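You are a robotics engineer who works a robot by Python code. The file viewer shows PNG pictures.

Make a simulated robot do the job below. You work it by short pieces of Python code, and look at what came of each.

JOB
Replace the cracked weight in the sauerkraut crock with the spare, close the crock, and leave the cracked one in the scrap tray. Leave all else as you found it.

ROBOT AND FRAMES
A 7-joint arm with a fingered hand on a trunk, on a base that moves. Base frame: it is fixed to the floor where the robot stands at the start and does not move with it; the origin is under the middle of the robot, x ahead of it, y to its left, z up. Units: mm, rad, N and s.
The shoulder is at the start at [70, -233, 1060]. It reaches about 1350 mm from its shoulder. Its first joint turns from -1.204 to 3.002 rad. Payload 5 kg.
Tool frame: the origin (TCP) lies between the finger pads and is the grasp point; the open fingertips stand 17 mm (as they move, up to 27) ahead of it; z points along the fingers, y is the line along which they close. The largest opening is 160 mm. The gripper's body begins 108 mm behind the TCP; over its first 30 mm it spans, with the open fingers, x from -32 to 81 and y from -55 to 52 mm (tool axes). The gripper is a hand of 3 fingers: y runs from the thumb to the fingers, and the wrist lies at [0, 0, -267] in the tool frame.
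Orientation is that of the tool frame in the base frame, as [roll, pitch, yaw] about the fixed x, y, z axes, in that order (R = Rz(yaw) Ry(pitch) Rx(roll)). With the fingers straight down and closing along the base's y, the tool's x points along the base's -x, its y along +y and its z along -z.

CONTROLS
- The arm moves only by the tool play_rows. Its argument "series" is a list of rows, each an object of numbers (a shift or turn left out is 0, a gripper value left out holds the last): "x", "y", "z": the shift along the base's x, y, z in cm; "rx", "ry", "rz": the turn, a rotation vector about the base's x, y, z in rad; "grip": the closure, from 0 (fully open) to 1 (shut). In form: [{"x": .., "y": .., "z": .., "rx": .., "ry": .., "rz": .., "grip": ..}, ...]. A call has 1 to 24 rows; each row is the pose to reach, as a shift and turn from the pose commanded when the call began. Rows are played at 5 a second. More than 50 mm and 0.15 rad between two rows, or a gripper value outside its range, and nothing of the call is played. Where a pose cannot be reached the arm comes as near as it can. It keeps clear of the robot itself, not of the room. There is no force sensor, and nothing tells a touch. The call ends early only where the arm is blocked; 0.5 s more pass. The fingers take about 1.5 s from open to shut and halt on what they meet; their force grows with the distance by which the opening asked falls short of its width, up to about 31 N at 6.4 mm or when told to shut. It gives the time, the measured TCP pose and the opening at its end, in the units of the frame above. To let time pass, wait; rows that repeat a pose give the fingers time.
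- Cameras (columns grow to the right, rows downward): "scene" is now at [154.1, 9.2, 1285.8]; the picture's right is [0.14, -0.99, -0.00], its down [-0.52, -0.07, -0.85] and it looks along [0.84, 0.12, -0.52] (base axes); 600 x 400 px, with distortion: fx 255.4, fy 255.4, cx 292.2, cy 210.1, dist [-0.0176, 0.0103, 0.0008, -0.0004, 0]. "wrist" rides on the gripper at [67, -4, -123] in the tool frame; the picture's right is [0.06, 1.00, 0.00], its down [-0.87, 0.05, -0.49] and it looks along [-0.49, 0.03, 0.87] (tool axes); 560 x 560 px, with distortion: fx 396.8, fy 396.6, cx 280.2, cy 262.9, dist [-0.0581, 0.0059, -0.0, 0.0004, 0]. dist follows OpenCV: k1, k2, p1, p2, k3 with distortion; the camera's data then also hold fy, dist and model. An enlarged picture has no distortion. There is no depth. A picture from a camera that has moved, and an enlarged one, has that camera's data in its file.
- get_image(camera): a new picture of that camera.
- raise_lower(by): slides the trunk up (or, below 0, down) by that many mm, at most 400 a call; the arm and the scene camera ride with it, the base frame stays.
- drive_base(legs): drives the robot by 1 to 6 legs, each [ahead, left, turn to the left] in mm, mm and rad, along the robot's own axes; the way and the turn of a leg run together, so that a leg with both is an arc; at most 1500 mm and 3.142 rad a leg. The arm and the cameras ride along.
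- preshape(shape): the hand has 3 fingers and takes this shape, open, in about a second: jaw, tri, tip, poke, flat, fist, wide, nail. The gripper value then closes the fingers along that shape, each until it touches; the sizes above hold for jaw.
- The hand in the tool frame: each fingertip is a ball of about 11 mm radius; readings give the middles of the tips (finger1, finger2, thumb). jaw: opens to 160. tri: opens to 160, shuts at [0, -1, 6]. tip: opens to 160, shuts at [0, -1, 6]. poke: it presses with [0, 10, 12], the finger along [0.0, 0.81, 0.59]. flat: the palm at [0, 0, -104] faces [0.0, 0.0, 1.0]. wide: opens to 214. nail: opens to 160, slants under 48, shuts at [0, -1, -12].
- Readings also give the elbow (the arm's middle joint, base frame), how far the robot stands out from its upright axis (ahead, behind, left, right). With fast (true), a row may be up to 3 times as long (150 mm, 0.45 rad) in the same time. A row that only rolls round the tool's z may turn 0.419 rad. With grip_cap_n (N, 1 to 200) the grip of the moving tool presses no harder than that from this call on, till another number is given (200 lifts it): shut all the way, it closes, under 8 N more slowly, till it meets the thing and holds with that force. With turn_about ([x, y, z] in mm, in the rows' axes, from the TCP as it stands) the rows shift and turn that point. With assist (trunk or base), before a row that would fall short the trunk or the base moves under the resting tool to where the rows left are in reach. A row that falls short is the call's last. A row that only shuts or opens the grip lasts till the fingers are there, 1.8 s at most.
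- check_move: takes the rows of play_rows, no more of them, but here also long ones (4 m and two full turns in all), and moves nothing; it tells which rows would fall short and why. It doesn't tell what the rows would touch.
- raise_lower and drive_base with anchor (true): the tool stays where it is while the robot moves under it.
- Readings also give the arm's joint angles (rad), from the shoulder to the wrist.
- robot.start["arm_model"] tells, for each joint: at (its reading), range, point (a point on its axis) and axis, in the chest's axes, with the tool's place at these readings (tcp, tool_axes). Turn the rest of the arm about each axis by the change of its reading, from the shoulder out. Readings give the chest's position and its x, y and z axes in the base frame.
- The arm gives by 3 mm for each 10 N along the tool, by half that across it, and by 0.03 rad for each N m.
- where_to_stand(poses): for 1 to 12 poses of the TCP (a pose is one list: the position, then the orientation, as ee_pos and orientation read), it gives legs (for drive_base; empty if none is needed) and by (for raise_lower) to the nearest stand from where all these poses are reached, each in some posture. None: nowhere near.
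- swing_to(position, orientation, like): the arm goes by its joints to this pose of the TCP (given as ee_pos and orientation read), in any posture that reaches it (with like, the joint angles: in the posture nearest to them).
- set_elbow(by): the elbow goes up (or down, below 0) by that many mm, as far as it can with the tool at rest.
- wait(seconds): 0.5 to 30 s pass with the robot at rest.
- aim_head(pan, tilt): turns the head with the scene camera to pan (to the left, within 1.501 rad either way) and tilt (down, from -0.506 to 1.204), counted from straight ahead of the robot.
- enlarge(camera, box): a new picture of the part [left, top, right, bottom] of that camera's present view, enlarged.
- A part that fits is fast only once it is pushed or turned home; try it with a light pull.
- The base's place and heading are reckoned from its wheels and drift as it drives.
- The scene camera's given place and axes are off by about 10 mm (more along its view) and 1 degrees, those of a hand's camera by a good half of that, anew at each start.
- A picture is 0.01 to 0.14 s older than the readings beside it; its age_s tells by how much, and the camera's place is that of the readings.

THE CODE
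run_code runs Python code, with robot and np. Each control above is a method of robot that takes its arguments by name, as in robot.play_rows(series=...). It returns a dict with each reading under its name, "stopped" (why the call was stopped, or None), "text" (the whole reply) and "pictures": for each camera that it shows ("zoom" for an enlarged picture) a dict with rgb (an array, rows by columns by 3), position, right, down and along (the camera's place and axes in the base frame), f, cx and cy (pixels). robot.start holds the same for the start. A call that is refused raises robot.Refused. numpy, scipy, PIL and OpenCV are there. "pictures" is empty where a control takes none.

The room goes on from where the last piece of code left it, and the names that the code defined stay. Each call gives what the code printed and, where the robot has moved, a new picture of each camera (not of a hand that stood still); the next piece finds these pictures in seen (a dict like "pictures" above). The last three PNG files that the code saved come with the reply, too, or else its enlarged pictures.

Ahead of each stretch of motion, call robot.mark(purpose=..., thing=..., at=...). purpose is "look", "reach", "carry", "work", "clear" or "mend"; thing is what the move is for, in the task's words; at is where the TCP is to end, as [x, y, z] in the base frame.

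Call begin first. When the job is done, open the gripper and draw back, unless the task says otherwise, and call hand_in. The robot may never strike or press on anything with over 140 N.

Request:
begin()

```text
The code runs in /workdir/runs/start0.
time_s: 0.0
ee_pos: [429.1, -216.5, 1045.3]
orientation: [3.139, -0.002, -3.141]
width: 159.8
shape: jaw
fingertips: [[15.2, 90.5, 7.2], [-15.1, 89.4, 8.0], [-0.1, -92.4, 4.9]]
joint angles: [-0.026, 2.564, 0.606, 2.449, -0.794, 0.86, 1.595]
elbow: [111.3, -524.0, 1541.8]
trunk travel left (down, up): [-450.0, 490.0]
robot x, y, heading: [1.0, -2.0, -0.001]
stands out: [484.0, 280.0, 280.0, 625.0]
chest position: [2.5, -4.2, 1059.6]
chest axes: [[1.0, 0.0, -0.0018], [0.0, 1.0, 0.0037], [0.0018, -0.0037, 1.0]]
head pan, tilt: [0.136, 0.548]
at 0 s; pictures: scene, wrist
```

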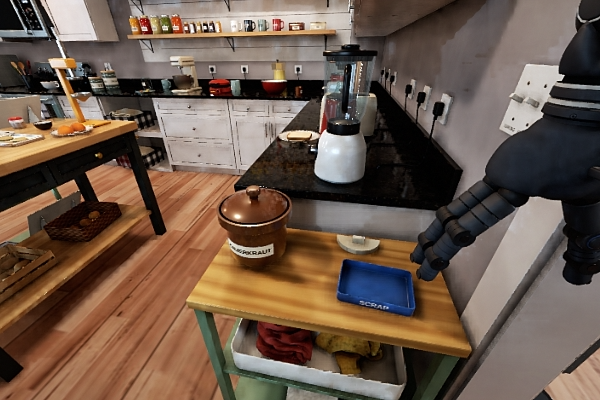

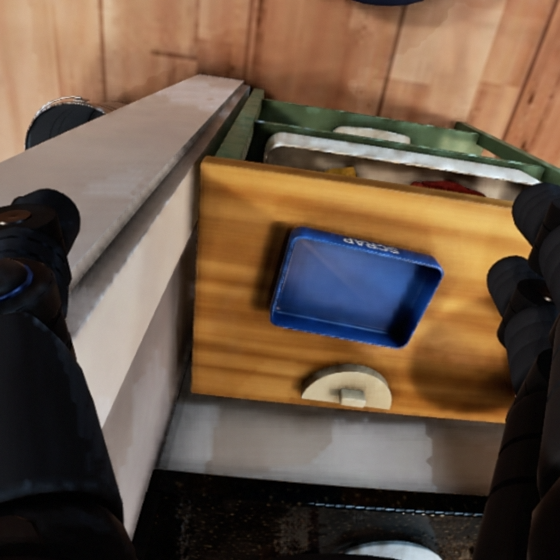

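```python
import numpy as np, cv2
from PIL import Image
print({k:(v if k not in('pictures',) else None) for k,v in robot.start.items()})
for c,p in robot.start['pictures'].items():
    print(c,{k:v for k,v in p.items() if k!='rgb'})
z1=robot.enlarge(camera='scene',box=[200,170,320,280])
z2=robot.enlarge(camera='scene',box=[320,215,440,325])
z3=robot.enlarge(camera='wrist',box=[280,330,420,440])
for z in (z1,z2,z3):
    print({k:v for k,v in z['pictures']['zoom'].items() if k!='rgb'}, z['pictures']['zoom']['rgb'].shape)
```

```text
{'stopped': None, 'text': 'time_s: 0.0\nee_pos: [429.1, -216.5, 1045.3]\norientation: [3.139, -0.002, -3.141]\nwidth: 159.8\nshape: jaw\nfingertips: [[15.2, 90.5, 7.2], [-15.1, 89.4, 8.0], [-0.1, -92.4, 4.9]]\njoint angles: [-0.026, 2.564, 0.606, 2.449, -0.794, 0.86, 1.595]\nelbow: [111.3, -524.0, 1541.8]\ntrunk travel left (down, up): [-450.0, 490.0]\nrobot x, y, heading: [1.0, -2.0, -0.001]\nstands out: [484.0, 280.0, 280.0, 625.0]\nchest position: [2.5, -4.2, 1059.6]\nchest axes: [[1.0, 0.0, -0.0018], [0.0, 1.0, 0.0037], [0.0018, -0.0037, 1.0]]\nhead pan, tilt: [0.136, 0.548]', 'time_s': 0.0, 'ee_pos': [429.1, -216.5, 1045.3], 'orientation': [3.139, -0.002, -3.141], 'width': 159.8, 'shape': 'jaw', 'fingertips': [[15.2, 90.5, 7.2], [-15.1, 89.4, 8.0], [-0.1, -92.4, 4.9]], 'joint angles': [-0.026, 2.564, 0.606, 2.449, -0.794, 0.86, 1.595], 'elbow': [111.3, -524.0, 1541.8], 'trunk travel left (down, up)': [-450.0, 490.0], 'robot x, y, heading': [1.0, -2.0, -0.001], 'stands out': [484.0, 280.0, 280.0, 625.0], 'chest position': [2.5, -4.2, 1059.6], 'chest axes': [[1.0, 0.0, -0.0018], [0.0, 1.0, 0.0037], [0.0018, -0.0037, 1.0]], 'head pan, tilt': [0.136, 0.548], 'pictures': None, 'arm_model': {'at': [-0.02583, 2.56337, 0.60633, 2.448, -0.79447, 0.8601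, 1.59541], 'range': [[-1.15192, 2.96706], [-0.40143, 2.56563], [-2.56563, 2.56563], [0.03491, 2.51327], [-1.46608, 1.46608], [-2.00713, 2.00713], [-3.00197, 3.00197]], 'point': [[68.1, -141.3, 1.2], [68.1, -229.3, 1.5], [71.4, -320.8, 142.9], [110.6, -516.4, 483.8], [353.4, -208.7, 317.2], [424.9, -207.3, 255.9], [425.0, -207.6, 200.9]], 'axis': [[0.0, -1.0, 0.0037], [-0.9997, 0.0001, 0.024], [0.0201, -0.5434, 0.8393], [-0.5589, 0.6899, 0.4601], [0.6503, 0.0204, 0.7594], [-0.0245, 0.9997, -0.0059], [0.0025, -0.0058, -1.0]], 'slides': [False, False, False, False, False, False, False], 'tcp': [425.5, -208.8, -10.8], 'tool_axes': [[-1.0, 0.0, -0.0025], [0.0, 1.0, -0.0058], [0.0025, -0.0058, -1.0]]}}
scene {'position': array([ 154.1,    9.2, 1285.8]), 'right': array([ 0.1359, -0.9907, -0.0039]), 'down': array([-0.5175, -0.0676, -0.853 ]), 'along': array([ 0.8448,  0.118 , -0.5218]), 'f': 255.4, 'cx': 292.2, 'cy': 210.1, 'fy': 255.4, 'dist': array([-0.0176,  0.0103,  0.0008, -0.0004,  0.    ]), 'model': 'radial', 'age_s': 0.035}
wrist {'position': array([ 361.9, -221. , 1168.1]), 'right': array([-0.0631,  0.9981,  0.0023]), 'down': array([0.8696, 0.0538, 0.4907]), 'along': array([ 0.4896,  0.0329, -0.8714]), 'f': 396.8, 'cx': 280.2, 'cy': 262.9, 'fy': 396.6, 'dist': array([-0.0581,  0.0059, -0.    ,  0.0004,  0.    ]), 'model': 'radial', 'age_s': 0.023}
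{'position': array([ 154.1,    9.2, 1285.8]), 'right': array([ 0.1359, -0.9907, -0.0039]), 'down': array([-0.5175, -0.0676, -0.853 ]), 'along': array([ 0.8448,  0.118 , -0.5218]), 'f': 916.6, 'cx': 415.8, 'cy': 144.4, 'age_s': 0.035} (396, 600, 3)
{'position': array([ 154.1,    9.2, 1285.8]), 'right': array([ 0.1359, -0.9907, -0.0039]), 'down': array([-0.5175, -0.0676, -0.853 ]), 'along': array([ 0.8448,  0.118 , -0.5218]), 'f': 913.7, 'cx': -16.1, 'cy': -17.6, 'age_s': 0.035} (396, 600, 3)
{'position': array([ 361.9, -221. , 1168.1]), 'right': array([-0.0631,  0.9981,  0.0023]), 'down': array([0.8696, 0.0538, 0.4907]), 'along': array([ 0.4896,  0.0329, -0.8714]), 'f': 1557.7, 'cx': 0.9, 'cy': -206.6, 'age_s': 0.023} (560, 560, 3)
at 0 s; pictures: 002_zoom.png, 003_zoom.png, 004_zoom.png
```

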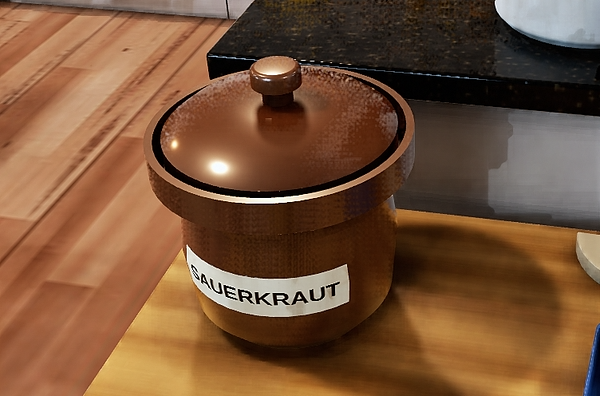

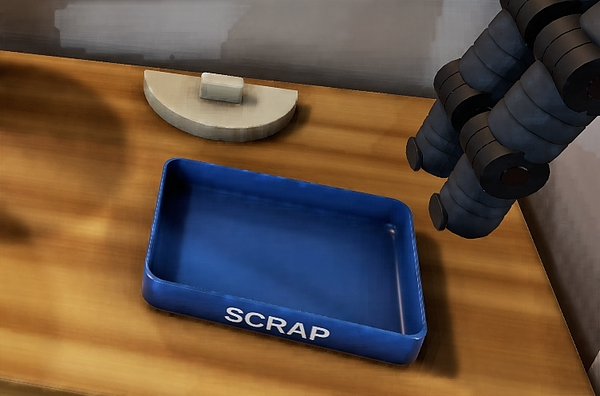

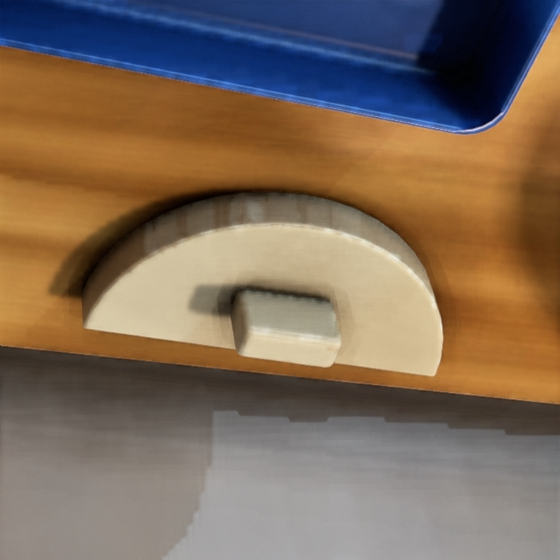

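```python
def ray(p,u,v):
    if 'dist' in p and p.get('dist') is not None:
        K=np.array([[p['f'],0,p['cx']],[0,p.get('fy',p['f']),p['cy']],[0,0,1]])
        x,y=cv2.undistortPoints(np.array([[[u,v]]],float),K,np.array(p['dist'],float))[0,0]
    else:
        x,y=(u-p['cx'])/p['f'],(v-p['cy'])/p['f']
    d=x*np.array(p['right'])+y*np.array(p['down'])+np.array(p['along'])
    return np.array(p['position'],float),d/np.linalg.norm(d)
def tri(*obs):
    A=np.zeros((3,3));b=np.zeros(3);rs=[]
    for p,u,v in obs:
        o,d=ray(p,u,v);M=np.eye(3)-np.outer(d,d);A+=M;b+=M@o;rs.append((o,M))
    X=np.linalg.solve(A,b)
    return X.round(1),[round(float(np.linalg.norm(M@(X-o))),1) for o,M in rs]
def onz(p,u,v,z):
    o,d=ray(p,u,v);return (o+d*(z-o[2])/d[2]).round(1)
def proj(p,X):
    X=np.atleast_2d(np.array(X,float))-np.array(p['position'])
    c=np.stack([X@np.array(p['right']),X@np.array(p['down']),X@np.array(p['along'])],1)
    K=np.array([[p['f'],0,p['cx']],[0,p.get('fy',p['f']),p['cy']],[0,0,1]])
    d=np.array(p['dist'],float) if p.get('dist') is not None else np.zeros(5)
    return cv2.projectPoints(c,np.zeros(3),np.zeros(3),K,d)[0][:,0]
S0=robot.start['pictures']['scene'];W0=robot.start['pictures']['wrist']
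Z1,Z2,Z3=[z['pictures']['zoom'] for z in (z1,z2,z3)]
print('w corner left(+y)',tri((Z2,144,71),(Z3,436,375)))
print('w corner right',tri((Z2,298,91),(Z3,85,327)))
print('handle far left top',tri((Z2,203,72),(Z3,334,364)))
print('handle far right top',tri((Z2,243,78),(Z3,240,353)))
print('table near right corner',tri((S0,471,349),(W0,201,158)))
a=robot.enlarge(camera='wrist',box=[250,200,460,410])['pictures']['zoom']
b=robot.enlarge(camera='scene',box=[325,220,395,266])['pictures']['zoom']
c=robot.enlarge(camera='scene',box=[170,160,500,380])['pictures']['zoom']
Z4,Z5,Z6=a,b,c
```

```text
w corner left(+y) (array([794.7, -41.1, 803.6]), [7.0, 7.0])
w corner right (array([ 768.7, -165. ,  813.7]), [8.0, 8.0])
handle far left top (array([763.8, -86.3, 828.9]), [8.0, 8.0])
handle far right top (array([ 758.9, -117.5,  829.9]), [7.7, 7.7])
table near right corner (array([ 457.8, -281.2,  823.6]), [3.7, 3.7])
at 0 s; pictures: 005_zoom.png, 006_zoom.png, 007_zoom.png
```

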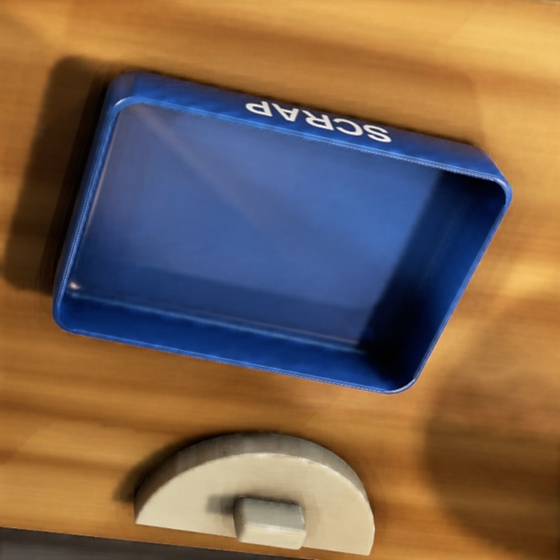

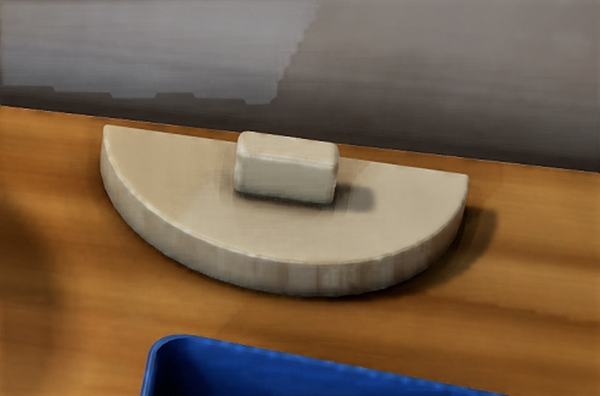

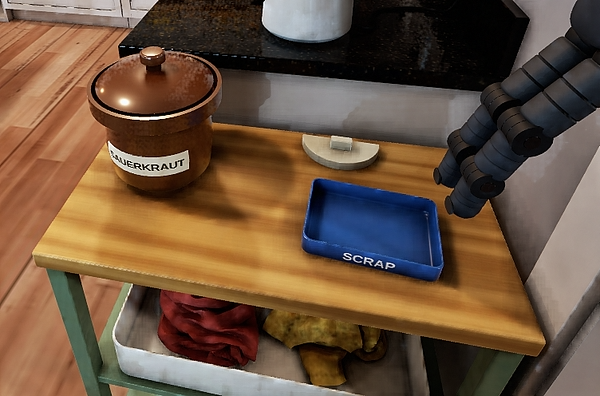

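```python
for z in (790,800,810,820):
    print('z',z)
    print(' table scene NL,NR,FR',onz(Z6,32,253,z),onz(Z6,546,343,z), 'back edge',onz(Z6,215,123,z),onz(Z6,445,149,z),'left edge',onz(Z6,105,145,z),'right edge',onz(Z6,490,205,z))
    print(' table wrist NR,FR',onz(W0,201,158,z),onz(W0,191,392,z),onz(W0,500,422,z),onz(W0,520,200,z))
print(tri((Z5,105,126),(Z3,436,375)),tri((Z5,468,175),(Z3,85,327)))
print('tray',tri((Z2,170,159),(Z4,405,391)),tri((Z2,410,203),(Z4,57,327)),tri((Z2,424,335),(Z4,116,101)),tri((Z2,147,274),(Z4,508,184)))
for z in (930,950,970,990):
    print(z,[onz(Z1,u,v,z) for u,v in [(144,140),(415,130),(270,203),(275,68)]])
print('crock base', onz(Z1,280,350,805))
k=robot.enlarge(camera='scene',box=[210,175,300,235])['pictures']['zoom']
Z7=k
k2=robot.enlarge(camera='scene',box=[205,215,305,282])['pictures']['zoom']
Z8=k2
```

```text
z 790
 table scene NL,NR,FR [517.4 314.2 790. ] [ 479.9 -300.2  790. ] back edge [839.7 119.  790. ] [ 815.5 -283.6  790. ] left edge [749.5 299.3 790. ] right edge [ 687.7 -313.1  790. ]
 table wrist NR,FR [ 464.  -289.6  790. ] [ 782.  -314.6  790. ] [821.7 131.7 790. ] [485.2  34.2 790. ]
z 800
 table scene NL,NR,FR [510.1 308.1 800. ] [ 473.3 -294.   800. ] back edge [825.8 116.8 800. ] [ 802.1 -277.7  800. ] left edge [737.5 293.5 800. ] right edge [ 677.  -306.6  800. ]
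 table wrist NR,FR [ 461.3 -287.8  800. ] [ 770.9 -312.1  800. ] [809.6 122.4 800. ] [481.9  27.4 800. ]
z 810
 table scene NL,NR,FR [502.8 301.9 810. ] [ 466.7 -287.7  810. ] back edge [812.  114.6 810. ] [ 788.8 -271.8  810. ] left edge [725.5 287.6 810. ] right edge [ 666.2 -300.1  810. ]
 table wrist NR,FR [ 458.6 -286.   810. ] [ 759.8 -309.7  810. ] [797.4 113.  810. ] [478.6  20.7 810. ]
z 820
 table scene NL,NR,FR [495.4 295.8 820. ] [ 460.2 -281.5  820. ] back edge [798.2 112.3 820. ] [ 775.5 -265.9  820. ] left edge [713.5 281.8 820. ] right edge [ 655.5 -293.6  820. ]
 table wrist NR,FR [ 455.9 -284.2  820. ] [ 748.7 -307.2  820. ] [785.2 103.7 820. ] [475.4  13.9 820. ]
(array([792.3, -42.1, 806. ]), [7.3, 7.3]) (array([ 769.2, -164.9,  813.4]), [8.2, 8.2])
tray (array([664.9, -56.9, 824. ]), [5.6, 5.6]) (array([ 624.6, -211. ,  841.2]), [5.1, 5.1]) (array([ 524.6, -195.3,  836. ]), [3.8, 3.8]) (array([558.5, -39.2, 822.5]), [4.8, 4.8])
930 [array([710. , 293.1, 930. ]), array([750.9,  93.1, 930. ]), array([642.4, 176.8, 930. ]), array([839.5, 227.2, 930. ])]
950 [array([678.7, 277.1, 950. ]), array([717.4,  88.4, 950. ]), array([614.9, 167.4, 950. ]), array([801., 215., 950.])]
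970 [array([647.5, 261.1, 970. ]), array([683.8,  83.7, 970. ]), array([587.5, 158. , 970. ]), array([762.4, 202.7, 970. ])]
990 [array([616.2, 245.2, 990. ]), array([650.3,  79. , 990. ]), array([560.1, 148.6, 990. ]), array([723.9, 190.5, 990. ])]
crock base [632.2 177.6 805. ]
at 0 s; pictures: 008_zoom.png, 009_zoom.png
```

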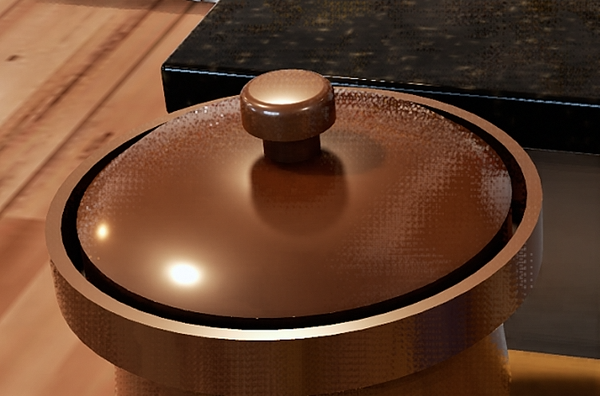

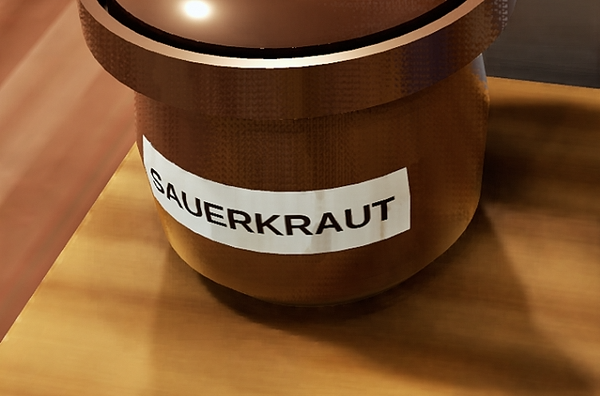

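```python
from scipy.spatial.transform import Rotation as Rot
def Rm(o): return Rot.from_euler('xyz',o).as_matrix()
st=robot.start
def tipsW(r): return np.array(r['ee_pos'])+np.array(r['fingertips'])@Rm(r['orientation']).T
F=robot.enlarge(camera='scene',box=[395,215,485,290])['pictures']['zoom']
im=F['rgb'].copy()
im=np.clip((im/255.)**0.6*255,0,255).astype(np.uint8)
for q in proj(F,tipsW(st)): cv2.circle(im,(int(q[0]),int(q[1])),3,(255,0,0),-1)
Image.fromarray(im).save('a.png')
im=W0['rgb'].copy();im=np.clip((im/255.)**0.5*255,0,255).astype(np.uint8)
for q in proj(W0,tipsW(st)): cv2.circle(im,(int(q[0]),int(q[1])),3,(255,0,0),-1);print(q)
Image.fromarray(im).resize((1120,1120)).save('b.png')
G=robot.enlarge(camera='scene',box=[220,90,480,260])['pictures']['zoom']
Image.fromarray(G['rgb']).resize((1200,792)).save('c.png')
print(robot.check_move(series=[{'x':20,'y':32,'z':8},{'x':26.5,'y':39.6,'z':2},{'x':26.5,'y':39.6,'z':-6},{'x':13,'y':28,'z':-20},{'x':34,'y':11,'z':-22}])['text'])
```

```text
[530.07859673 226.26547761]
[499.17442386 293.8327888 ]
[ 27.95751953 238.44910115]
would fall short: row 1, 2, 3, 4, 5 (row 1: joint 2, 5 at its end (1 is at the shoulder); short by 224.0 mm and 0.0 rad; another posture of the arm reaches the last pose; with assist the robot looks for a place from which the rows are in reach)
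fingertips at the last pose, as now bent (base frame): [[753.0, -16.0, 819.0], [783.0, -16.0, 819.0], [768.0, -198.0, 821.0]]
at 0 s; pictures: scene, wrist, a.png, b.png, c.png
```

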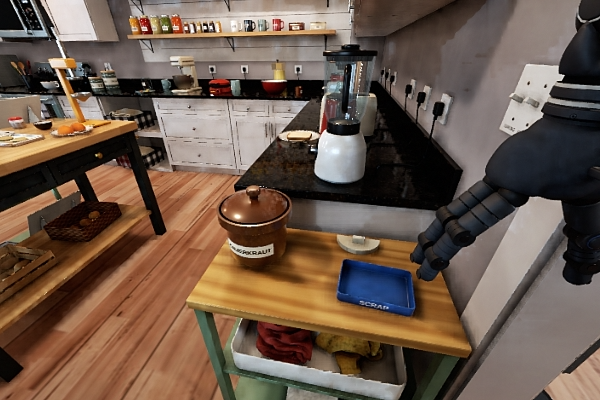

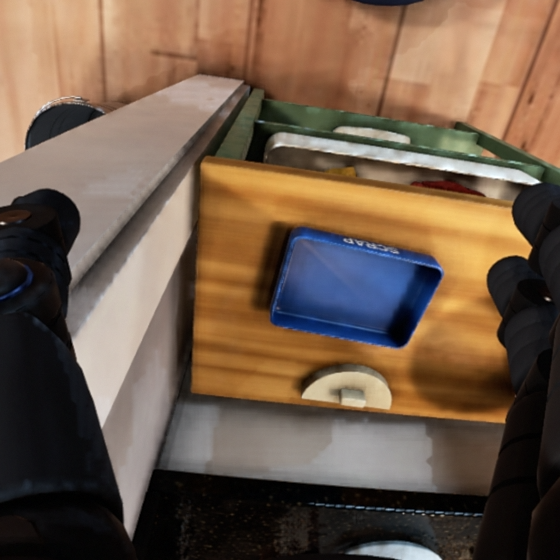

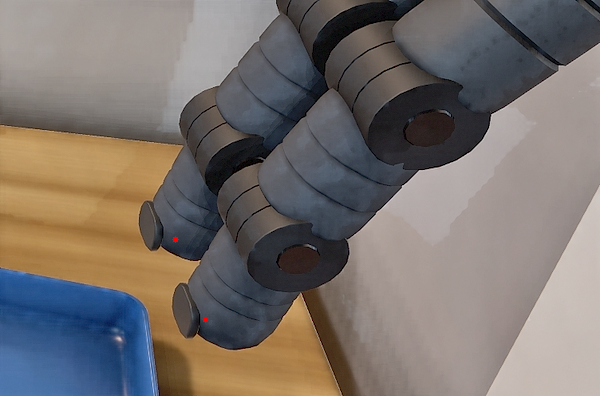

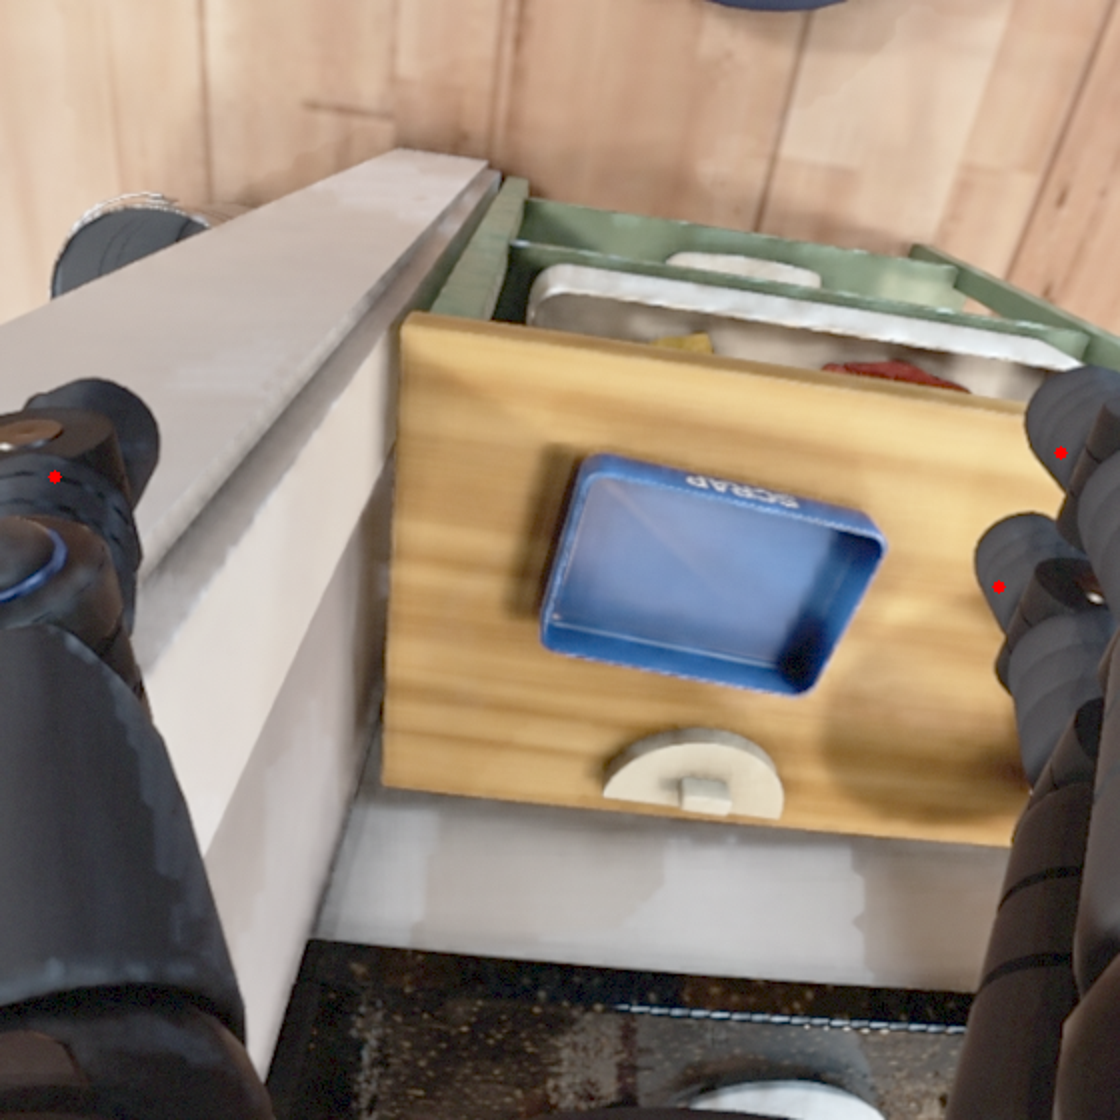

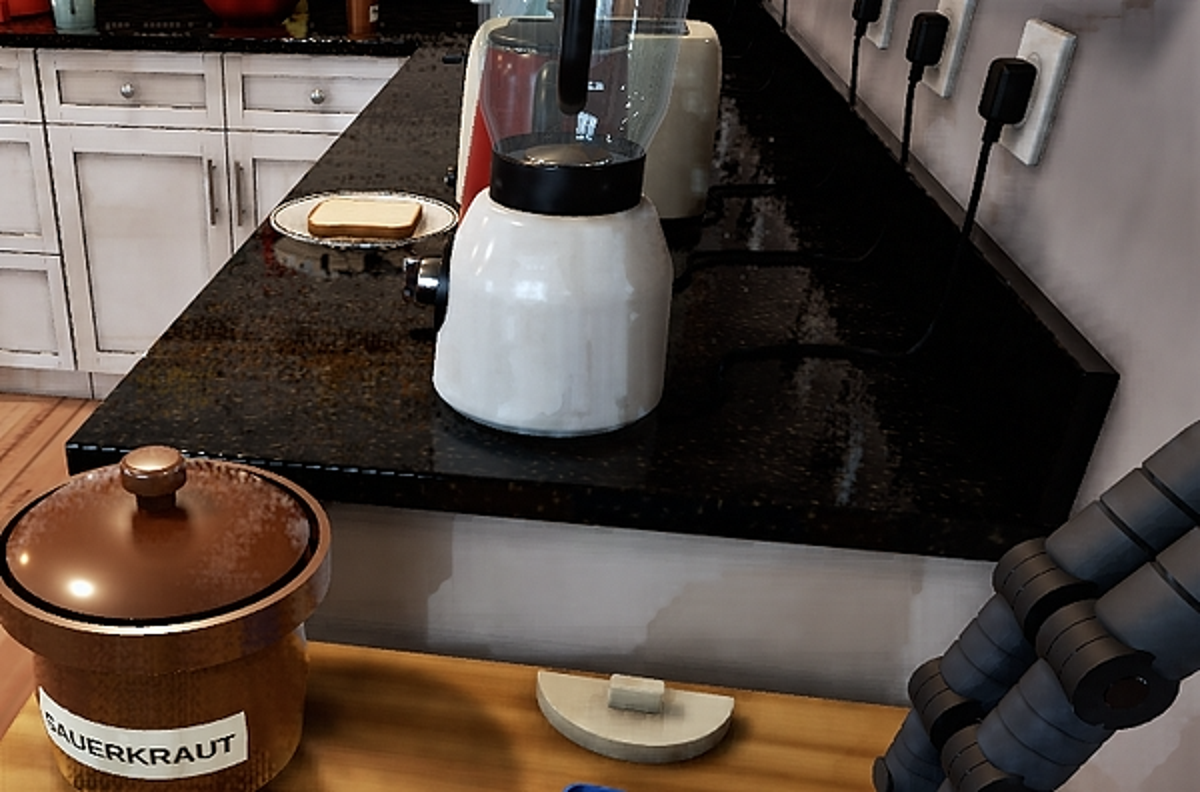

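```python
AM=robot.start['arm_model']
q0=np.array(AM['at']);RNG=np.array(AM['range']);PT=np.array(AM['point']);AX=np.array(AM['axis']);AX/=np.linalg.norm(AX,axis=1)[:,None]
T0=np.eye(4);T0[:3,:3]=np.array(AM['tool_axes']).T;T0[:3,3]=AM['tcp']
def fk(q,chest=None):
    T=np.eye(4);pts=[]
    if chest is None: chest=CH
    T=chest.copy()
    for i in range(7):
        pts.append((T@np.r_[PT[i],1])[:3])
        R=Rot.from_rotvec(AX[i]*(q[i]-q0[i])).as_matrix()
        M=np.eye(4);M[:3,:3]=R;M[:3,3]=PT[i]-R@PT[i];T=T@M
    return T@T0,np.array(pts)
def chest_of(r):
    C=np.eye(4);C[:3,:3]=np.array(r['chest axes']).T;C[:3,3]=r['chest position'];return C
CH=chest_of(st)
T,pts=fk(q0);print(T.round(3),pts.round(0))
from scipy.optimize import least_squares
def Rdown(yaw): return Rm([np.pi,0,np.pi+yaw])
def ik(p,R,qi,chest=None,w=0.02):
    def f(q):
        T,_=fk(q,chest)
        return np.r_[(T[:3,3]-p)/100,Rot.from_matrix(T[:3,:3]@R.T).as_rotvec()*3,w*(q-qi)]
    s=least_squares(f,np.clip(qi,RNG[:,0]+1e-3,RNG[:,1]-1e-3),bounds=(RNG[:,0],RNG[:,1]))
    return s.x,np.linalg.norm(s.fun[:6])
rng=np.random.default_rng(0)
for p in ([695,180,1080],[695,180,920],[560,60,850],[765,-100,830]):
    print(p)
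    sols=[]
    for k in range(25):
        qi=rng.uniform(RNG[:,0],RNG[:,1]) if k else q0
        q,e=ik(np.array(p,float),Rdown(0),qi,w=0.005)
        if e<0.02: sols.append((np.min(np.minimum(q-RNG[:,0],RNG[:,1]-q)),q,fk(q)[1][3]))
    for m,q,e in sorted(sols,key=lambda s:-s[0])[:8]: print('  ',round(m,2),q.round(2),e.round(0))
print(robot.where_to_stand(poses=[[695,180,1080,3.1416,0,3.1416],[695,180,920,3.1416,0,3.1416],[560,60,850,3.1416,0,3.1416],[765,-100,830,3.1416,0,3.1416]])['text'])
```

```text
[[-1.000000e+00 -0.000000e+00  1.000000e-03  4.279810e+02]
 [ 0.000000e+00  1.000000e+00 -2.000000e-03 -2.129600e+02]
 [-1.000000e-03 -2.000000e-03 -1.000000e+00  1.047262e+03]
 [ 0.000000e+00  0.000000e+00  0.000000e+00  1.000000e+00]] [[  71. -146. 1060.]
 [  71. -234. 1060.]
 [  74. -326. 1201.]
 [ 114. -522. 1541.]
 [ 356. -214. 1375.]
 [ 428. -212. 1314.]
 [ 428. -213. 1259.]]
[695, 180, 1080]
   0.1 [ 2.71 -0.16 -2.46  1.61 -0.32  1.08  1.97] [ 326. -119. 1548.]
   0.09 [ 2.72 -0.17 -2.47  1.61 -0.29  1.08  1.98] [ 324. -117. 1549.]
   0.0 [ 2.29  0.03 -1.8   1.46 -1.47  0.74  1.39] [ 499. -213. 1424.]
[695, 180, 920]
   0.18 [ 2.51 -0.14 -2.39  1.71 -0.48  0.8   1.92] [ 420. -128. 1488.]
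   0.0 [ 2.01  0.07 -1.7   1.6  -1.47  0.44  1.52] [ 582. -237. 1296.]
   0.0 [ 2.01  0.07 -1.7   1.6  -1.47  0.44  1.52] [ 582. -237. 1296.]
   0.0 [ 2.01  0.07 -1.7   1.6  -1.47  0.44  1.52] [ 582. -237. 1296.]
   0.0 [ 2.01  0.07 -1.7   1.6  -1.47  0.44  1.52] [ 582. -237. 1296.]
   0.0 [ 2.01  0.07 -1.7   1.6  -1.47  0.44  1.52] [ 582. -237. 1296.]
[560, 60, 850]
   0.37 [ 2.26  0.23 -2.01  2.14 -0.99  0.43  1.89] [ 509. -329. 1400.]
   0.31 [ 2.14  0.27 -1.87  2.13 -1.16  0.39  1.86] [ 540. -351. 1348.]
   0.18 [ 2.05  0.3  -1.77  2.13 -1.28  0.36  1.84] [ 561. -362. 1305.]
   0.02 [ 1.92  0.31 -1.62  2.12 -1.44  0.31  1.82] [ 585. -368. 1246.]
   0.0 [ 2.69 -0.14 -2.57  2.17 -0.15  0.52  2.07] [ 340. -134. 1545.]
   0.0 [ 1.9   0.31 -1.6   2.11 -1.47  0.31  1.82] [ 588. -368. 1237.]
   0.0 [ 1.9   0.31 -1.6   2.11 -1.47  0.31  1.82] [ 588. -368. 1237.]
   0.0 [ 1.9   0.31 -1.6   2.11 -1.47  0.31  1.82] [ 588. -368. 1237.]
[765, -100, 830]
   0.33 [ 2.15  0.42 -2.16  1.79 -1.14  0.44  1.31] [ 523. -434. 1328.]
   0.0 [ 1.91  0.5  -1.79  1.75 -1.47  0.28  1.23] [ 554. -473. 1220.]
   0.0 [ 1.91  0.5  -1.79  1.75 -1.47  0.28  1.23] [ 554. -473. 1220.]
   0.0 [ 1.91  0.5  -1.79  1.75 -1.47  0.28  1.23] [ 554. -473. 1220.]
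   0.0 [ 1.91  0.5  -1.79  1.75 -1.47  0.28  1.23] [ 554. -473. 1220.]
legs: []
by: 0.0
at 0 s; pictures: scene, wrist
```

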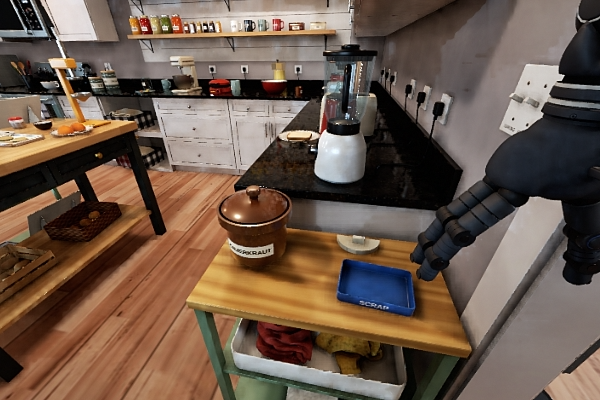

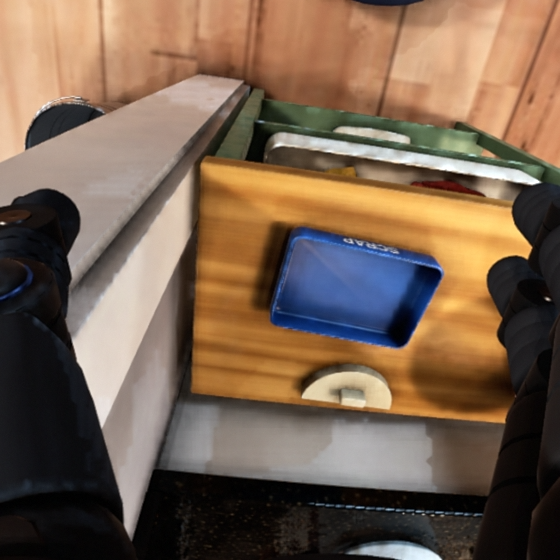

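```python
print('door frame floor',onz(W0,200,75,0),onz(W0,243,80,0),onz(W0,250,87,0),'cart leg',onz(W0,258,90,0),onz(W0,460,122,0))
print('island legs',onz(S0,162,234,0),onz(S0,15,378,0))
def track(path,q,chest,w=0.01):
    out=[]
    for p,R in path:
        q,e=ik(np.array(p,float),R,q,chest,w=w)
        out.append((q,e,fk(q,chest)[1][3]))
    return out
def chest_at(bx,by,h,dz):
    C=np.eye(4);C[:3,:3]=Rot.from_euler('z',h).as_matrix();C[:3,3]=[bx,by,1060+dz];return C
def line(ps,n=6):
    o=[]
    for (a,ya),(b,yb) in zip(ps[:-1],ps[1:]):
        for t in np.linspace(0,1,n+1)[1:]: o.append((np.array(a)*(1-t)+np.array(b)*t,Rdown(ya*(1-t)+yb*t)))
    return o
for bx,by,h,dz in [(0,300,0,0),(0,450,0,0),(0,450,0,150),(0,450,0,300),(0,600,0,0),(0,600,0,200),(50,450,-0.3,100),(0,300,0.3,100)]:
    C=chest_at(bx,by,h,dz);p0=fk(q0,C)[0][:3,3]
    ps=[(p0,h),([695,180,1080],0),([695,180,920],0),([560,60,850],0),([765,-100,830],0),([600,-125,840],0)]
    o=track(line(ps),q0,C)
    print((bx,by,h,dz))
    for q,e,el in o[5::6]: print('   ',q.round(2),round(e,3),el.round(0))
r=robot.check_move(series=[{'x':26.5,'y':0,'z':2}]);print({k:v for k,v in r.items() if k!='pictures'})
```

```text
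door frame floor [ 450.5 -429.8    0. ] [ 456.6 -313.5    0. ] [ 473.3 -294.     0. ] cart leg [ 479.7 -271.9    0. ] [524.1 307.6   0. ]
island legs [1712.4 1335.     0. ] [ 581.4 1379.7    0. ]
(0, 300, 0, 0)
    [-0.79  2.57  1.26  1.84 -1.47  0.65  1.21] 0.229 [ 424. -204. 1401.]
    [-1.05  2.57  1.31  1.92 -1.46  0.43  1.31] 0.0 [ 497. -204. 1301.]
    [-1.05  2.26  1.29  2.31 -1.44  0.33  1.4 ] 0.0 [ 406. -340. 1246.]
    [-1.1   2.25  1.13  1.72 -1.46  0.28  0.78] 0.0 [ 413. -344. 1222.]
    [-0.85  2.03  0.97  2.13 -1.47  0.29  0.93] 0.0 [ 289. -419. 1229.]
(0, 450, 0, 0)
    [-0.5   2.57  0.75  1.83 -1.26  0.79  1.  ] 0.0 [ 322.  -62. 1477.]
    [-0.67  2.49  0.74  1.97 -1.11  0.55  1.16] 0.0 [ 378.  -96. 1408.]
    [-0.53  2.18  0.57  2.26 -1.19  0.36  1.08] 0.0 [ 264. -229. 1338.]
    [-0.75  2.3   0.48  1.63 -1.12  0.49  0.61] 0.0 [ 358. -184. 1325.]
    [-0.41  2.04  0.33  1.97 -1.29  0.35  0.62] 0.0 [ 205. -274. 1293.]
(0, 450, 0, 150)
    [-0.59  2.57  0.61  1.98 -0.98  0.6   1.19] 0.0 [ 361.  -66. 1597.]
    [-0.81  2.55  0.58  2.02 -0.86  0.36  1.24] 0.0 [ 436.  -72. 1521.]
    [-0.71  2.28  0.36  2.26 -0.88  0.12  1.11] 0.0 [ 341. -195. 1475.]
    [-0.91  2.36  0.33  1.64 -0.81  0.41  0.73] 0.0 [ 411. -164. 1438.]
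    [-0.59  2.14  0.12  1.98 -0.89  0.23  0.7 ] 0.0 [ 271. -248. 1448.]
(0, 450, 0, 300)
    [-0.79  2.57  0.56  2.02 -0.85  0.37  1.25] 0.0 [ 431.  -67. 1682.]
    [-1.06  2.57  0.57  1.97 -0.78  0.16  1.23] 0.0 [ 503.  -67. 1573.]
    [-1.04  2.31  0.37  2.16 -0.72 -0.08  1.07] 0.0 [ 421. -184. 1531.]
    [-1.15  2.4   0.33  1.56 -0.62  0.32  0.78] 0.0 [ 468. -149. 1503.]
    [-0.92  2.19  0.15  1.9  -0.65  0.1   0.72] 0.0 [ 353. -234. 1532.]
(0, 600, 0, 0)
    [-0.34  2.57  0.36  1.78 -1.12  0.85  0.78] 0.0 [ 259.   78. 1503.]
    [-0.5   2.46  0.37  1.92 -0.99  0.6   0.92] 0.0 [ 310.   28. 1437.]
    [-0.24  2.21  0.07  2.11 -1.05  0.42  0.76] 0.0 [ 184.  -78. 1380.]
    [-0.69  2.36  0.14  1.43 -0.92  0.67  0.44] 0.0 [ 354.  -19. 1349.]
    [-0.29  2.2  -0.12  1.75 -1.    0.52  0.39] 0.0 [ 196.  -83. 1369.]
(0, 600, 0, 200)
    [-0.5   2.54  0.23  1.95 -0.78  0.58  1.  ] 0.0 [ 325.   63. 1657.]
    [-0.75  2.51  0.24  1.96 -0.67  0.35  1.04] 0.0 [ 405.   46. 1575.]
    [-0.62  2.28 -0.04  2.1  -0.64  0.16  0.83] 0.0 [ 310.  -55. 1540.]
    [-0.97  2.38  0.07  1.43 -0.55  0.55  0.63] 0.0 [ 426.  -13. 1465.]
    [-0.64  2.23 -0.19  1.75 -0.57  0.37  0.55] 0.0 [ 300.  -76. 1513.]
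(50, 450, -0.3, 100)
    [-1.03  2.57  1.42  1.91 -1.47  0.47  1.05] 0.317 [ 371. -176. 1412.]
    [-1.15  2.57  1.27  1.99 -1.28  0.28  1.11] 0.299 [ 398. -186. 1353.]
    [-1.15  2.34  1.14  2.22 -1.29  0.16  1.07] 0.0 [ 304. -265. 1318.]
    [-1.15  2.5   0.9   1.57 -1.16  0.34  0.59] 0.0 [ 374. -215. 1333.]
    [-1.02  2.22  0.86  1.94 -1.22  0.22  0.64] 0.0 [ 229. -293. 1335.]
(0, 300, 0.3, 100)
    [-0.34  2.57  0.41  2.09 -0.89  0.69  1.47] 0.0 [ 404. -121. 1602.]
    [-0.58  2.53  0.38  2.16 -0.78  0.4   1.53] 0.0 [ 495. -111. 1537.]
    [-0.43  2.3   0.13  2.46 -0.82  0.13  1.46] 0.0 [ 437. -238. 1492.]
    [-0.51  2.24 -0.01  1.93 -0.8   0.35  0.98] 0.0 [ 456. -259. 1450.]
    [-0.1   2.19 -0.37  2.27 -0.82  0.2   0.99] 0.0 [ 334. -321. 1475.]
{'stopped': None, 'text': 'every row is in reach\nfingertips at the last pose, as now bent (base frame): [[678.0, -126.0, 1059.0], [708.0, -126.0, 1059.0], [693.0, -308.0, 1061.0]]', 'every row is in reach': '', 'fingertips at the last pose, as now bent (base frame)': [[678.0, -126.0, 1059.0], [708.0, -126.0, 1059.0], [693.0, -308.0, 1061.0]]}
at 0 s; pictures: scene, wrist
```

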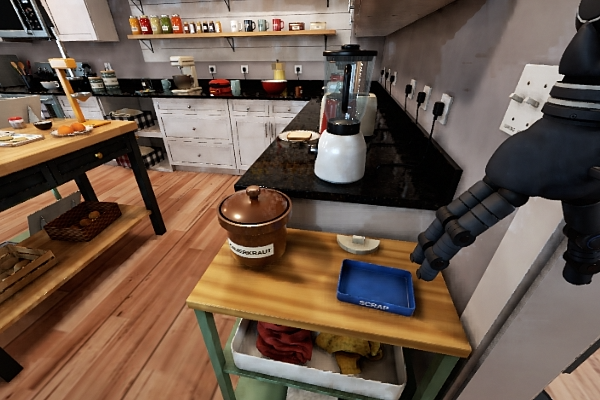

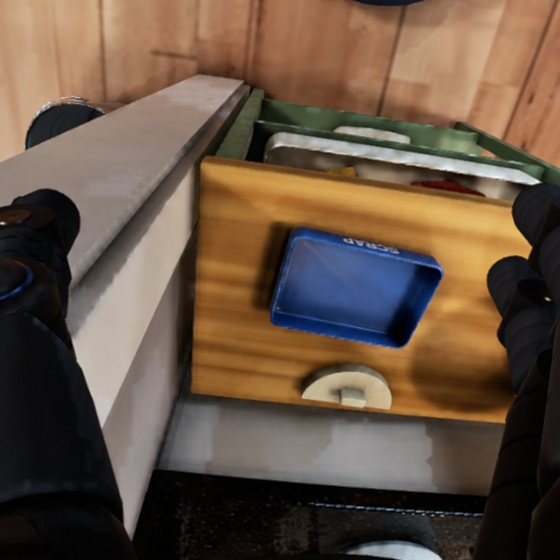

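```python
robot.mark(purpose='look',thing='floor beside the cart',at=[429,-216,1045])
r=robot.aim_head(pan=1.3,tilt=0.95)
print(r['text'])
p=r['pictures'].get('scene') or robot.get_image(camera='scene')['pictures']['scene']
im=p['rgb'].copy()
for cy in (0,280,560):
    P=[[300*np.cos(a),cy+300*np.sin(a),0] for a in np.linspace(0,2*np.pi,40)]
    for q in proj(p,P):
        if abs(q).max()<2000: cv2.circle(im,(int(q[0]),int(q[1])),1,(0,255,0),-1)
Image.fromarray(im).save('a.png')
```

```text
time_s: 1.8
ee_pos: [429.0, -216.8, 1045.1]
orientation: [3.138, -0.002, -3.141]
width: 159.8
shape: jaw
fingertips: [[15.2, 90.5, 7.2], [-15.1, 89.4, 8.0], [-0.1, -92.4, 4.9]]
joint angles: [-0.026, 2.562, 0.606, 2.449, -0.794, 0.86, 1.593]
elbow: [115.7, -522.5, 1541.6]
trunk travel left (down, up): [-450.0, 490.0]
robot x, y, heading: [1.0, -2.0, -0.001]
stands out: [484.0, 280.0, 280.0, 625.0]
chest position: [2.5, -4.1, 1059.6]
chest axes: [[1.0, 0.0, -0.0018], [0.0, 1.0, 0.0037], [0.0018, -0.0037, 1.0]]
head pan, tilt: [1.3, 0.951]
at 2 s; pictures: scene, wrist, a.png
```

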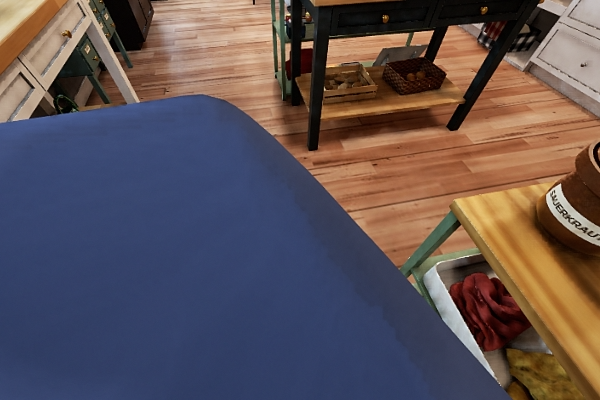

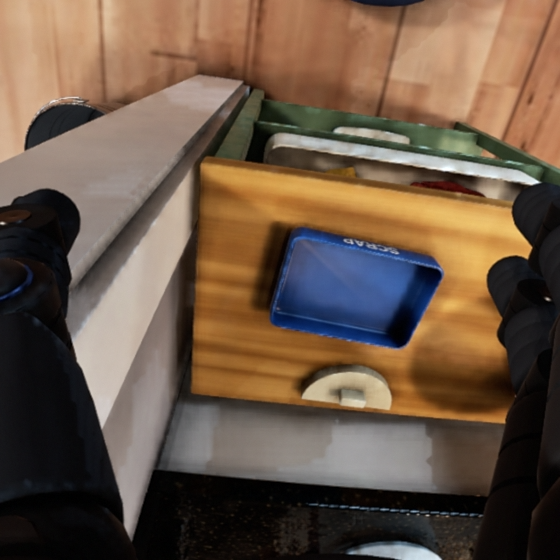

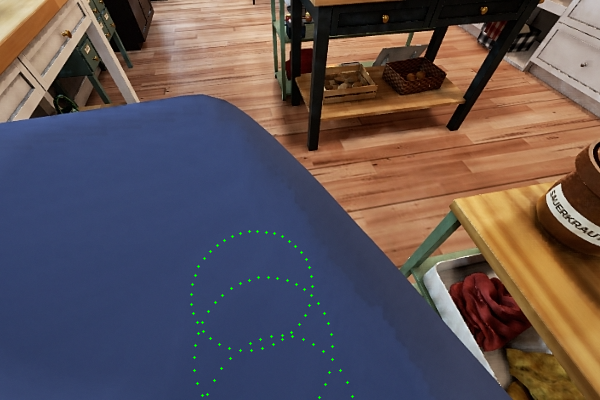

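```python
SL=p
print(SL['position'])
for z in (700,760,850,920): print(z,onz(SL,0,68,z),onz(SL,68,0,z),onz(SL,40,28,z))
print('leg',onz(SL,137,102,0),onz(SL,137,102,200),'island leg',onz(SL,313,150,0),'green',onz(SL,107,103,0))
```

```text
[  74.1   73.8 1248.6]
700 [-865.6 1558.2  700. ] [-789.1 2503.4  700. ] [-829.1 2023.5  700. ]
760 [-762.8 1395.9  760. ] [-694.7 2237.7  760. ] [-730.3 1810.3  760. ]
850 [-608.6 1152.3  850. ] [-553.1 1839.1  850. ] [-582.1 1490.4  850. ]
920 [-488.7  962.9  920. ] [-442.9 1529.1  920. ] [-466.9 1241.6  920. ]
leg [-686.4 2433.     0. ] [-564.6 2055.1  200. ] island leg [ 600.4 1416.9    0. ] green [-939.3 2490.    -0. ]
at 2 s; pictures: none, as the robot has not moved
```

```python
robot.mark(purpose='reach',thing='crock lid',at=[429,305,1145])
r=robot.raise_lower(by=100);print(r['stopped'])
r=robot.drive_base(legs=[[0,520,0]]);print(r['stopped'])
r=robot.aim_head(pan=-0.68,tilt=0.62)
print(r['text'])
R1=r
S1=robot.get_image(camera='scene')['pictures']['scene'];W1=robot.get_image(camera='wrist')['pictures']['wrist']
```

```text
None
None
time_s: 9.0
ee_pos: [429.1, 293.5, 1145.5]
orientation: [3.139, -0.002, 3.141]
width: 159.8
shape: jaw
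fingertips: [[15.4, 89.8, 6.2], [-16.0, 90.2, 6.0], [-0.1, -92.4, 4.9]]
joint angles: [-0.024, 2.564, 0.606, 2.447, -0.792, 0.864, 1.595]
elbow: [111.1, -12.6, 1641.4]
trunk travel left (down, up): [-549.0, 391.0]
robot x, y, heading: [-1.6, 511.7, -0.003]
stands out: [484.0, 280.0, 280.0, 625.0]
chest position: [1.5, 506.3, 1158.0]
chest axes: [[1.0, -0.0024, -0.0018], [0.0024, 1.0, 0.0038], [0.0018, -0.0038, 1.0]]
head pan, tilt: [-0.679, 0.62]
at 9 s; pictures: scene, wrist
```

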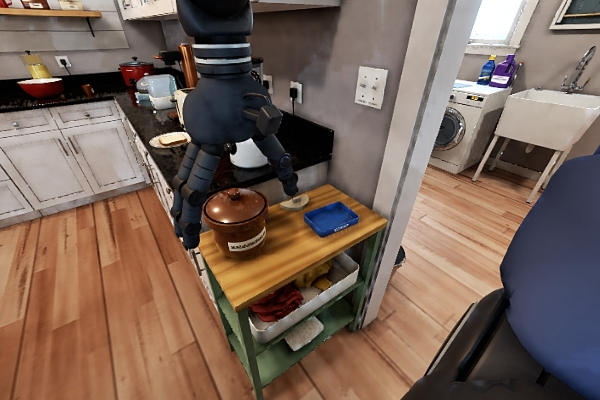

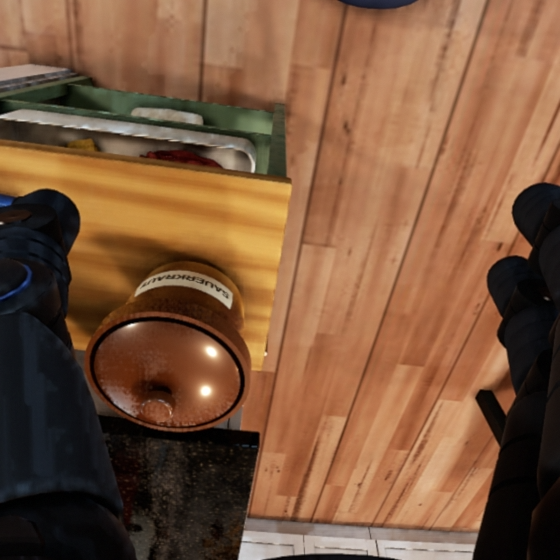

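```python
def zoom(cam,box): return robot.enlarge(camera=cam,box=box)['pictures']['zoom']
A1=zoom('wrist',[75,250,265,440])
A2=zoom('scene',[180,180,300,260])
A3=zoom('scene',[180,175,400,320])
```

```text
at 9 s; pictures: 027_zoom.png, 028_zoom.png, 029_zoom.png
```

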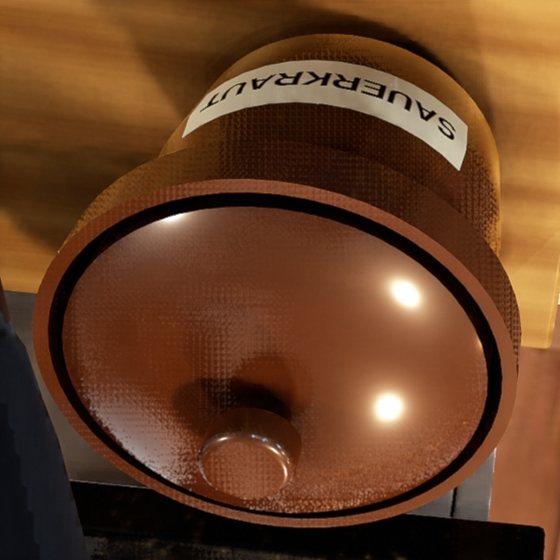

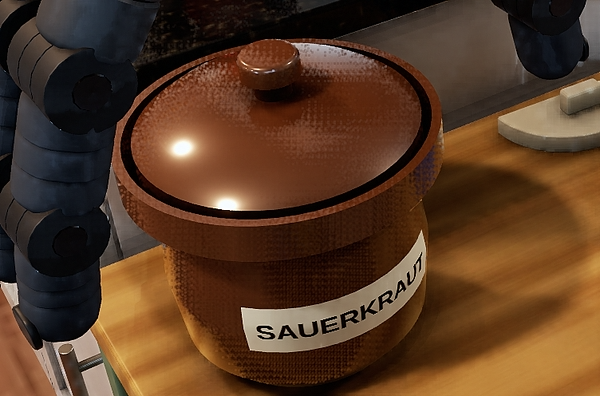

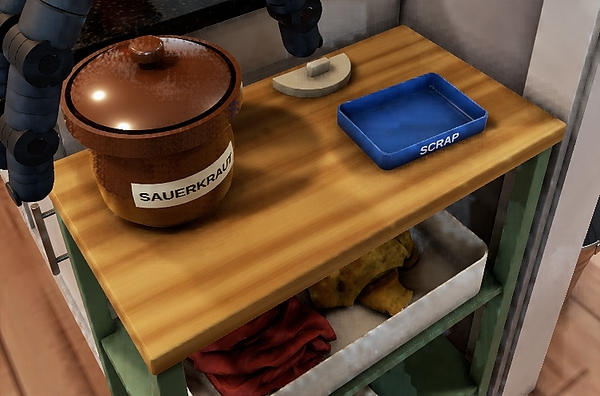

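```python
# bundle adjustment: camera mount errors + odometry error of stand 0 (stand 1 is the reference)
OBS=[]  # (name, pic, cam, stand, u, v, sigma_px)
def add(name,*obs):
    for o in obs: OBS.append((name,)+o)
s0=lambda p,u,v,s=1.5:(p,'s',0,u,v,s); w0=lambda p,u,v,s=1.5:(p,'w',0,u,v,s)
s1=lambda p,u,v,s=1.5:(p,'s',1,u,v,s); w1=lambda p,u,v,s=1.5:(p,'w',1,u,v,s)
add('knob',s0(Z7,287,87,3),w1(A1,245,467,2),s1(A2,268,53,2))
add('labST',w1(A1,461,170),s1(A2,241,308))
add('labSB',w1(A1,468,124),s1(A2,248,352))
add('labTT',w1(A1,182,138),s0(Z8,407,167))
add('labTB',w1(A1,196,100,2),s0(Z8,411,229))
add('tNL',s0(Z6,32,253,2),s1(A3,152,360,2),w1(W1,291,181))
add('tNR',s0(Z6,546,343,2),s1(A3,567,124,2),w0(W0,201,158))
add('tFR',w0(W0,191,392),s1(A3,402,25))
add('spL',s0(Z5,105,126,2),w0(Z3,436,375,2),s1(A2,498,117,2))
add('spR',s0(Z5,468,175,2),w0(Z3,85,327,2),s1(A3,345,53,2))
CAL={'s':np.zeros(6),'w':np.zeros(6),'o':np.zeros(3)}
def corr(p,cam,stand=1,cal=None):
    cal=cal or CAL;e=cal[cam]
    A=np.stack([p['right'],p['down'],p['along']],1)
    pos=np.array(p['position'])+A@e[:3];A=A@Rot.from_rotvec(e[3:]).as_matrix()
    if stand==0:
        Rz=Rot.from_euler('z',cal['o'][2]).as_matrix();pos=Rz@pos+np.r_[cal['o'][:2],0];A=Rz@A
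    q=dict(p);q.update(position=pos,right=A[:,0],down=A[:,1],along=A[:,2]);return q
PTS={};EXTRA=[];XP={}
def BA(verbose=True):
    names=sorted({o[0] for o in OBS});xn=sorted(XP)
    for n in names:
        if n not in PTS: PTS[n]=tri(*[(corr(o[1],o[2],o[3]),o[4],o[5]) for o in OBS if o[0]==n])[0]
    def unpack(x):
        cal={'s':x[:6],'w':x[6:12],'o':x[12:15]}
        return cal,{n:x[15+3*i:18+3*i] for i,n in enumerate(names)},{n:x[15+3*len(names)+i] for i,n in enumerate(xn)}
    def f(x):
        cal,P,X=unpack(x)
        r=[cal['s'][:3]/np.array([7,7,10]),cal['s'][3:]/0.014,cal['w'][:3]/5,cal['w'][3:]/0.008,cal['o']/np.array([6,10,0.006])]
        for n,p,cam,stn,u,v,s in OBS:
            sig=np.hypot(s,p['f']*0.0015)
            r.append((proj(corr(p,cam,stn,cal),P[n])[0]-[u,v])/sig)
        for e in EXTRA: r.append(np.atleast_1d(e(cal,P,X)))
        return np.concatenate(r)
    x0=np.r_[CAL['s'],CAL['w'],CAL['o'],np.concatenate([PTS[n] for n in names]),[XP[n] for n in xn]]
    sc=np.r_[[1,1,1,.002,.002,.002]*2,1,1,.002,np.ones(len(x0)-15)]
    s=least_squares(f,x0,x_scale=sc,loss='soft_l1',f_scale=2)
    cal,P,X=unpack(s.x);CAL.update(cal);PTS.update(P);XP.update(X)
    sd=np.sqrt(np.diag(np.linalg.pinv(s.jac.T@s.jac)));cs,Ps,Xs=unpack(sd)
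    if verbose:
        print('cost',round(s.cost,1),'n',len(s.fun));
        for k in cal: print(k,cal[k].round(4),'+-',cs[k].round(4))
        for n in names: print(n,P[n].round(1),'+-',Ps[n].round(1),[ (proj(corr(o[1],o[2],o[3]),P[n])[0]-[o[4],o[5]]).round(0).tolist() for o in OBS if o[0]==n])
        for n in xn: print(n,round(X[n],1),'+-',round(Xs[n],1))
EXTRA.append(lambda c,P,X:np.array([P['tNL'][2]-P['tNR'][2],P['tFR'][2]-P['tNR'][2],P['spL'][2]-P['spR'][2],P['labST'][2]-P['labTT'][2],P['labSB'][2]-P['labTB'][2]])/1.5)
np.set_printoptions(suppress=True,linewidth=200)
BA()
```

```text
cost 6.8 n 70
s [-0.9314  6.2528  9.1907 -0.0052  0.0089  0.0096] +- [5.2078 5.2706 3.5575 0.0055 0.0076 0.0045]
w [-1.8299  3.4411 -2.2592 -0.0008  0.0008 -0.0023] +- [3.9834 4.4074 4.5605 0.0067 0.0065 0.0059]
o [1.592  1.8471 0.0011] +- [3.1929 6.7658 0.0044]
knob [702.4 180.1 992.9] +- [8.3 5.1 6. ] [[-1.0, 2.0], [-1.0, 2.0], [1.0, 2.0]]
labSB [653.7 244.5 838.9] +- [7.6 4.6 7.2] [[1.0, 0.0], [1.0, -1.0]]
labST [656.5 243.8 870.3] +- [7.5 4.6 6.8] [[-1.0, -0.0], [-1.0, 1.0]]
labTB [646.  123.2 839.1] +- [7.8 5.6 7.1] [[2.0, -3.0], [3.0, -3.0]]
labTT [647.4 125.3 870.1] +- [7.6 5.5 6.7] [[-1.0, 1.0], [-1.0, 1.0]]
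spL [789.3 -42.4 806. ] +- [10.1  7.5  6.9] [[0.0, -2.0], [0.0, -1.0], [0.0, -0.0]]
spR [ 773.7 -164.5  806.3] +- [10.3  8.7  7. ] [[-0.0, 1.0], [-0.0, -0.0], [-1.0, -0.0]]
tFR [ 793.  -313.6  789.2] +- [11.7 10.9  7.7] [[0.0, 1.0], [1.0, 0.0]]
tNL [515.7 310.5 789.1] +- [6.  3.8 7.7] [[-2.0, 0.0], [0.0, -0.0], [-0.0, 1.0]]
tNR [ 470.  -290.1  789.4] +- [7.2 9.6 7.7] [[-0.0, 1.0], [-1.0, 0.0], [-0.0, 0.0]]
at 9 s; pictures: none, as the robot has not moved
```

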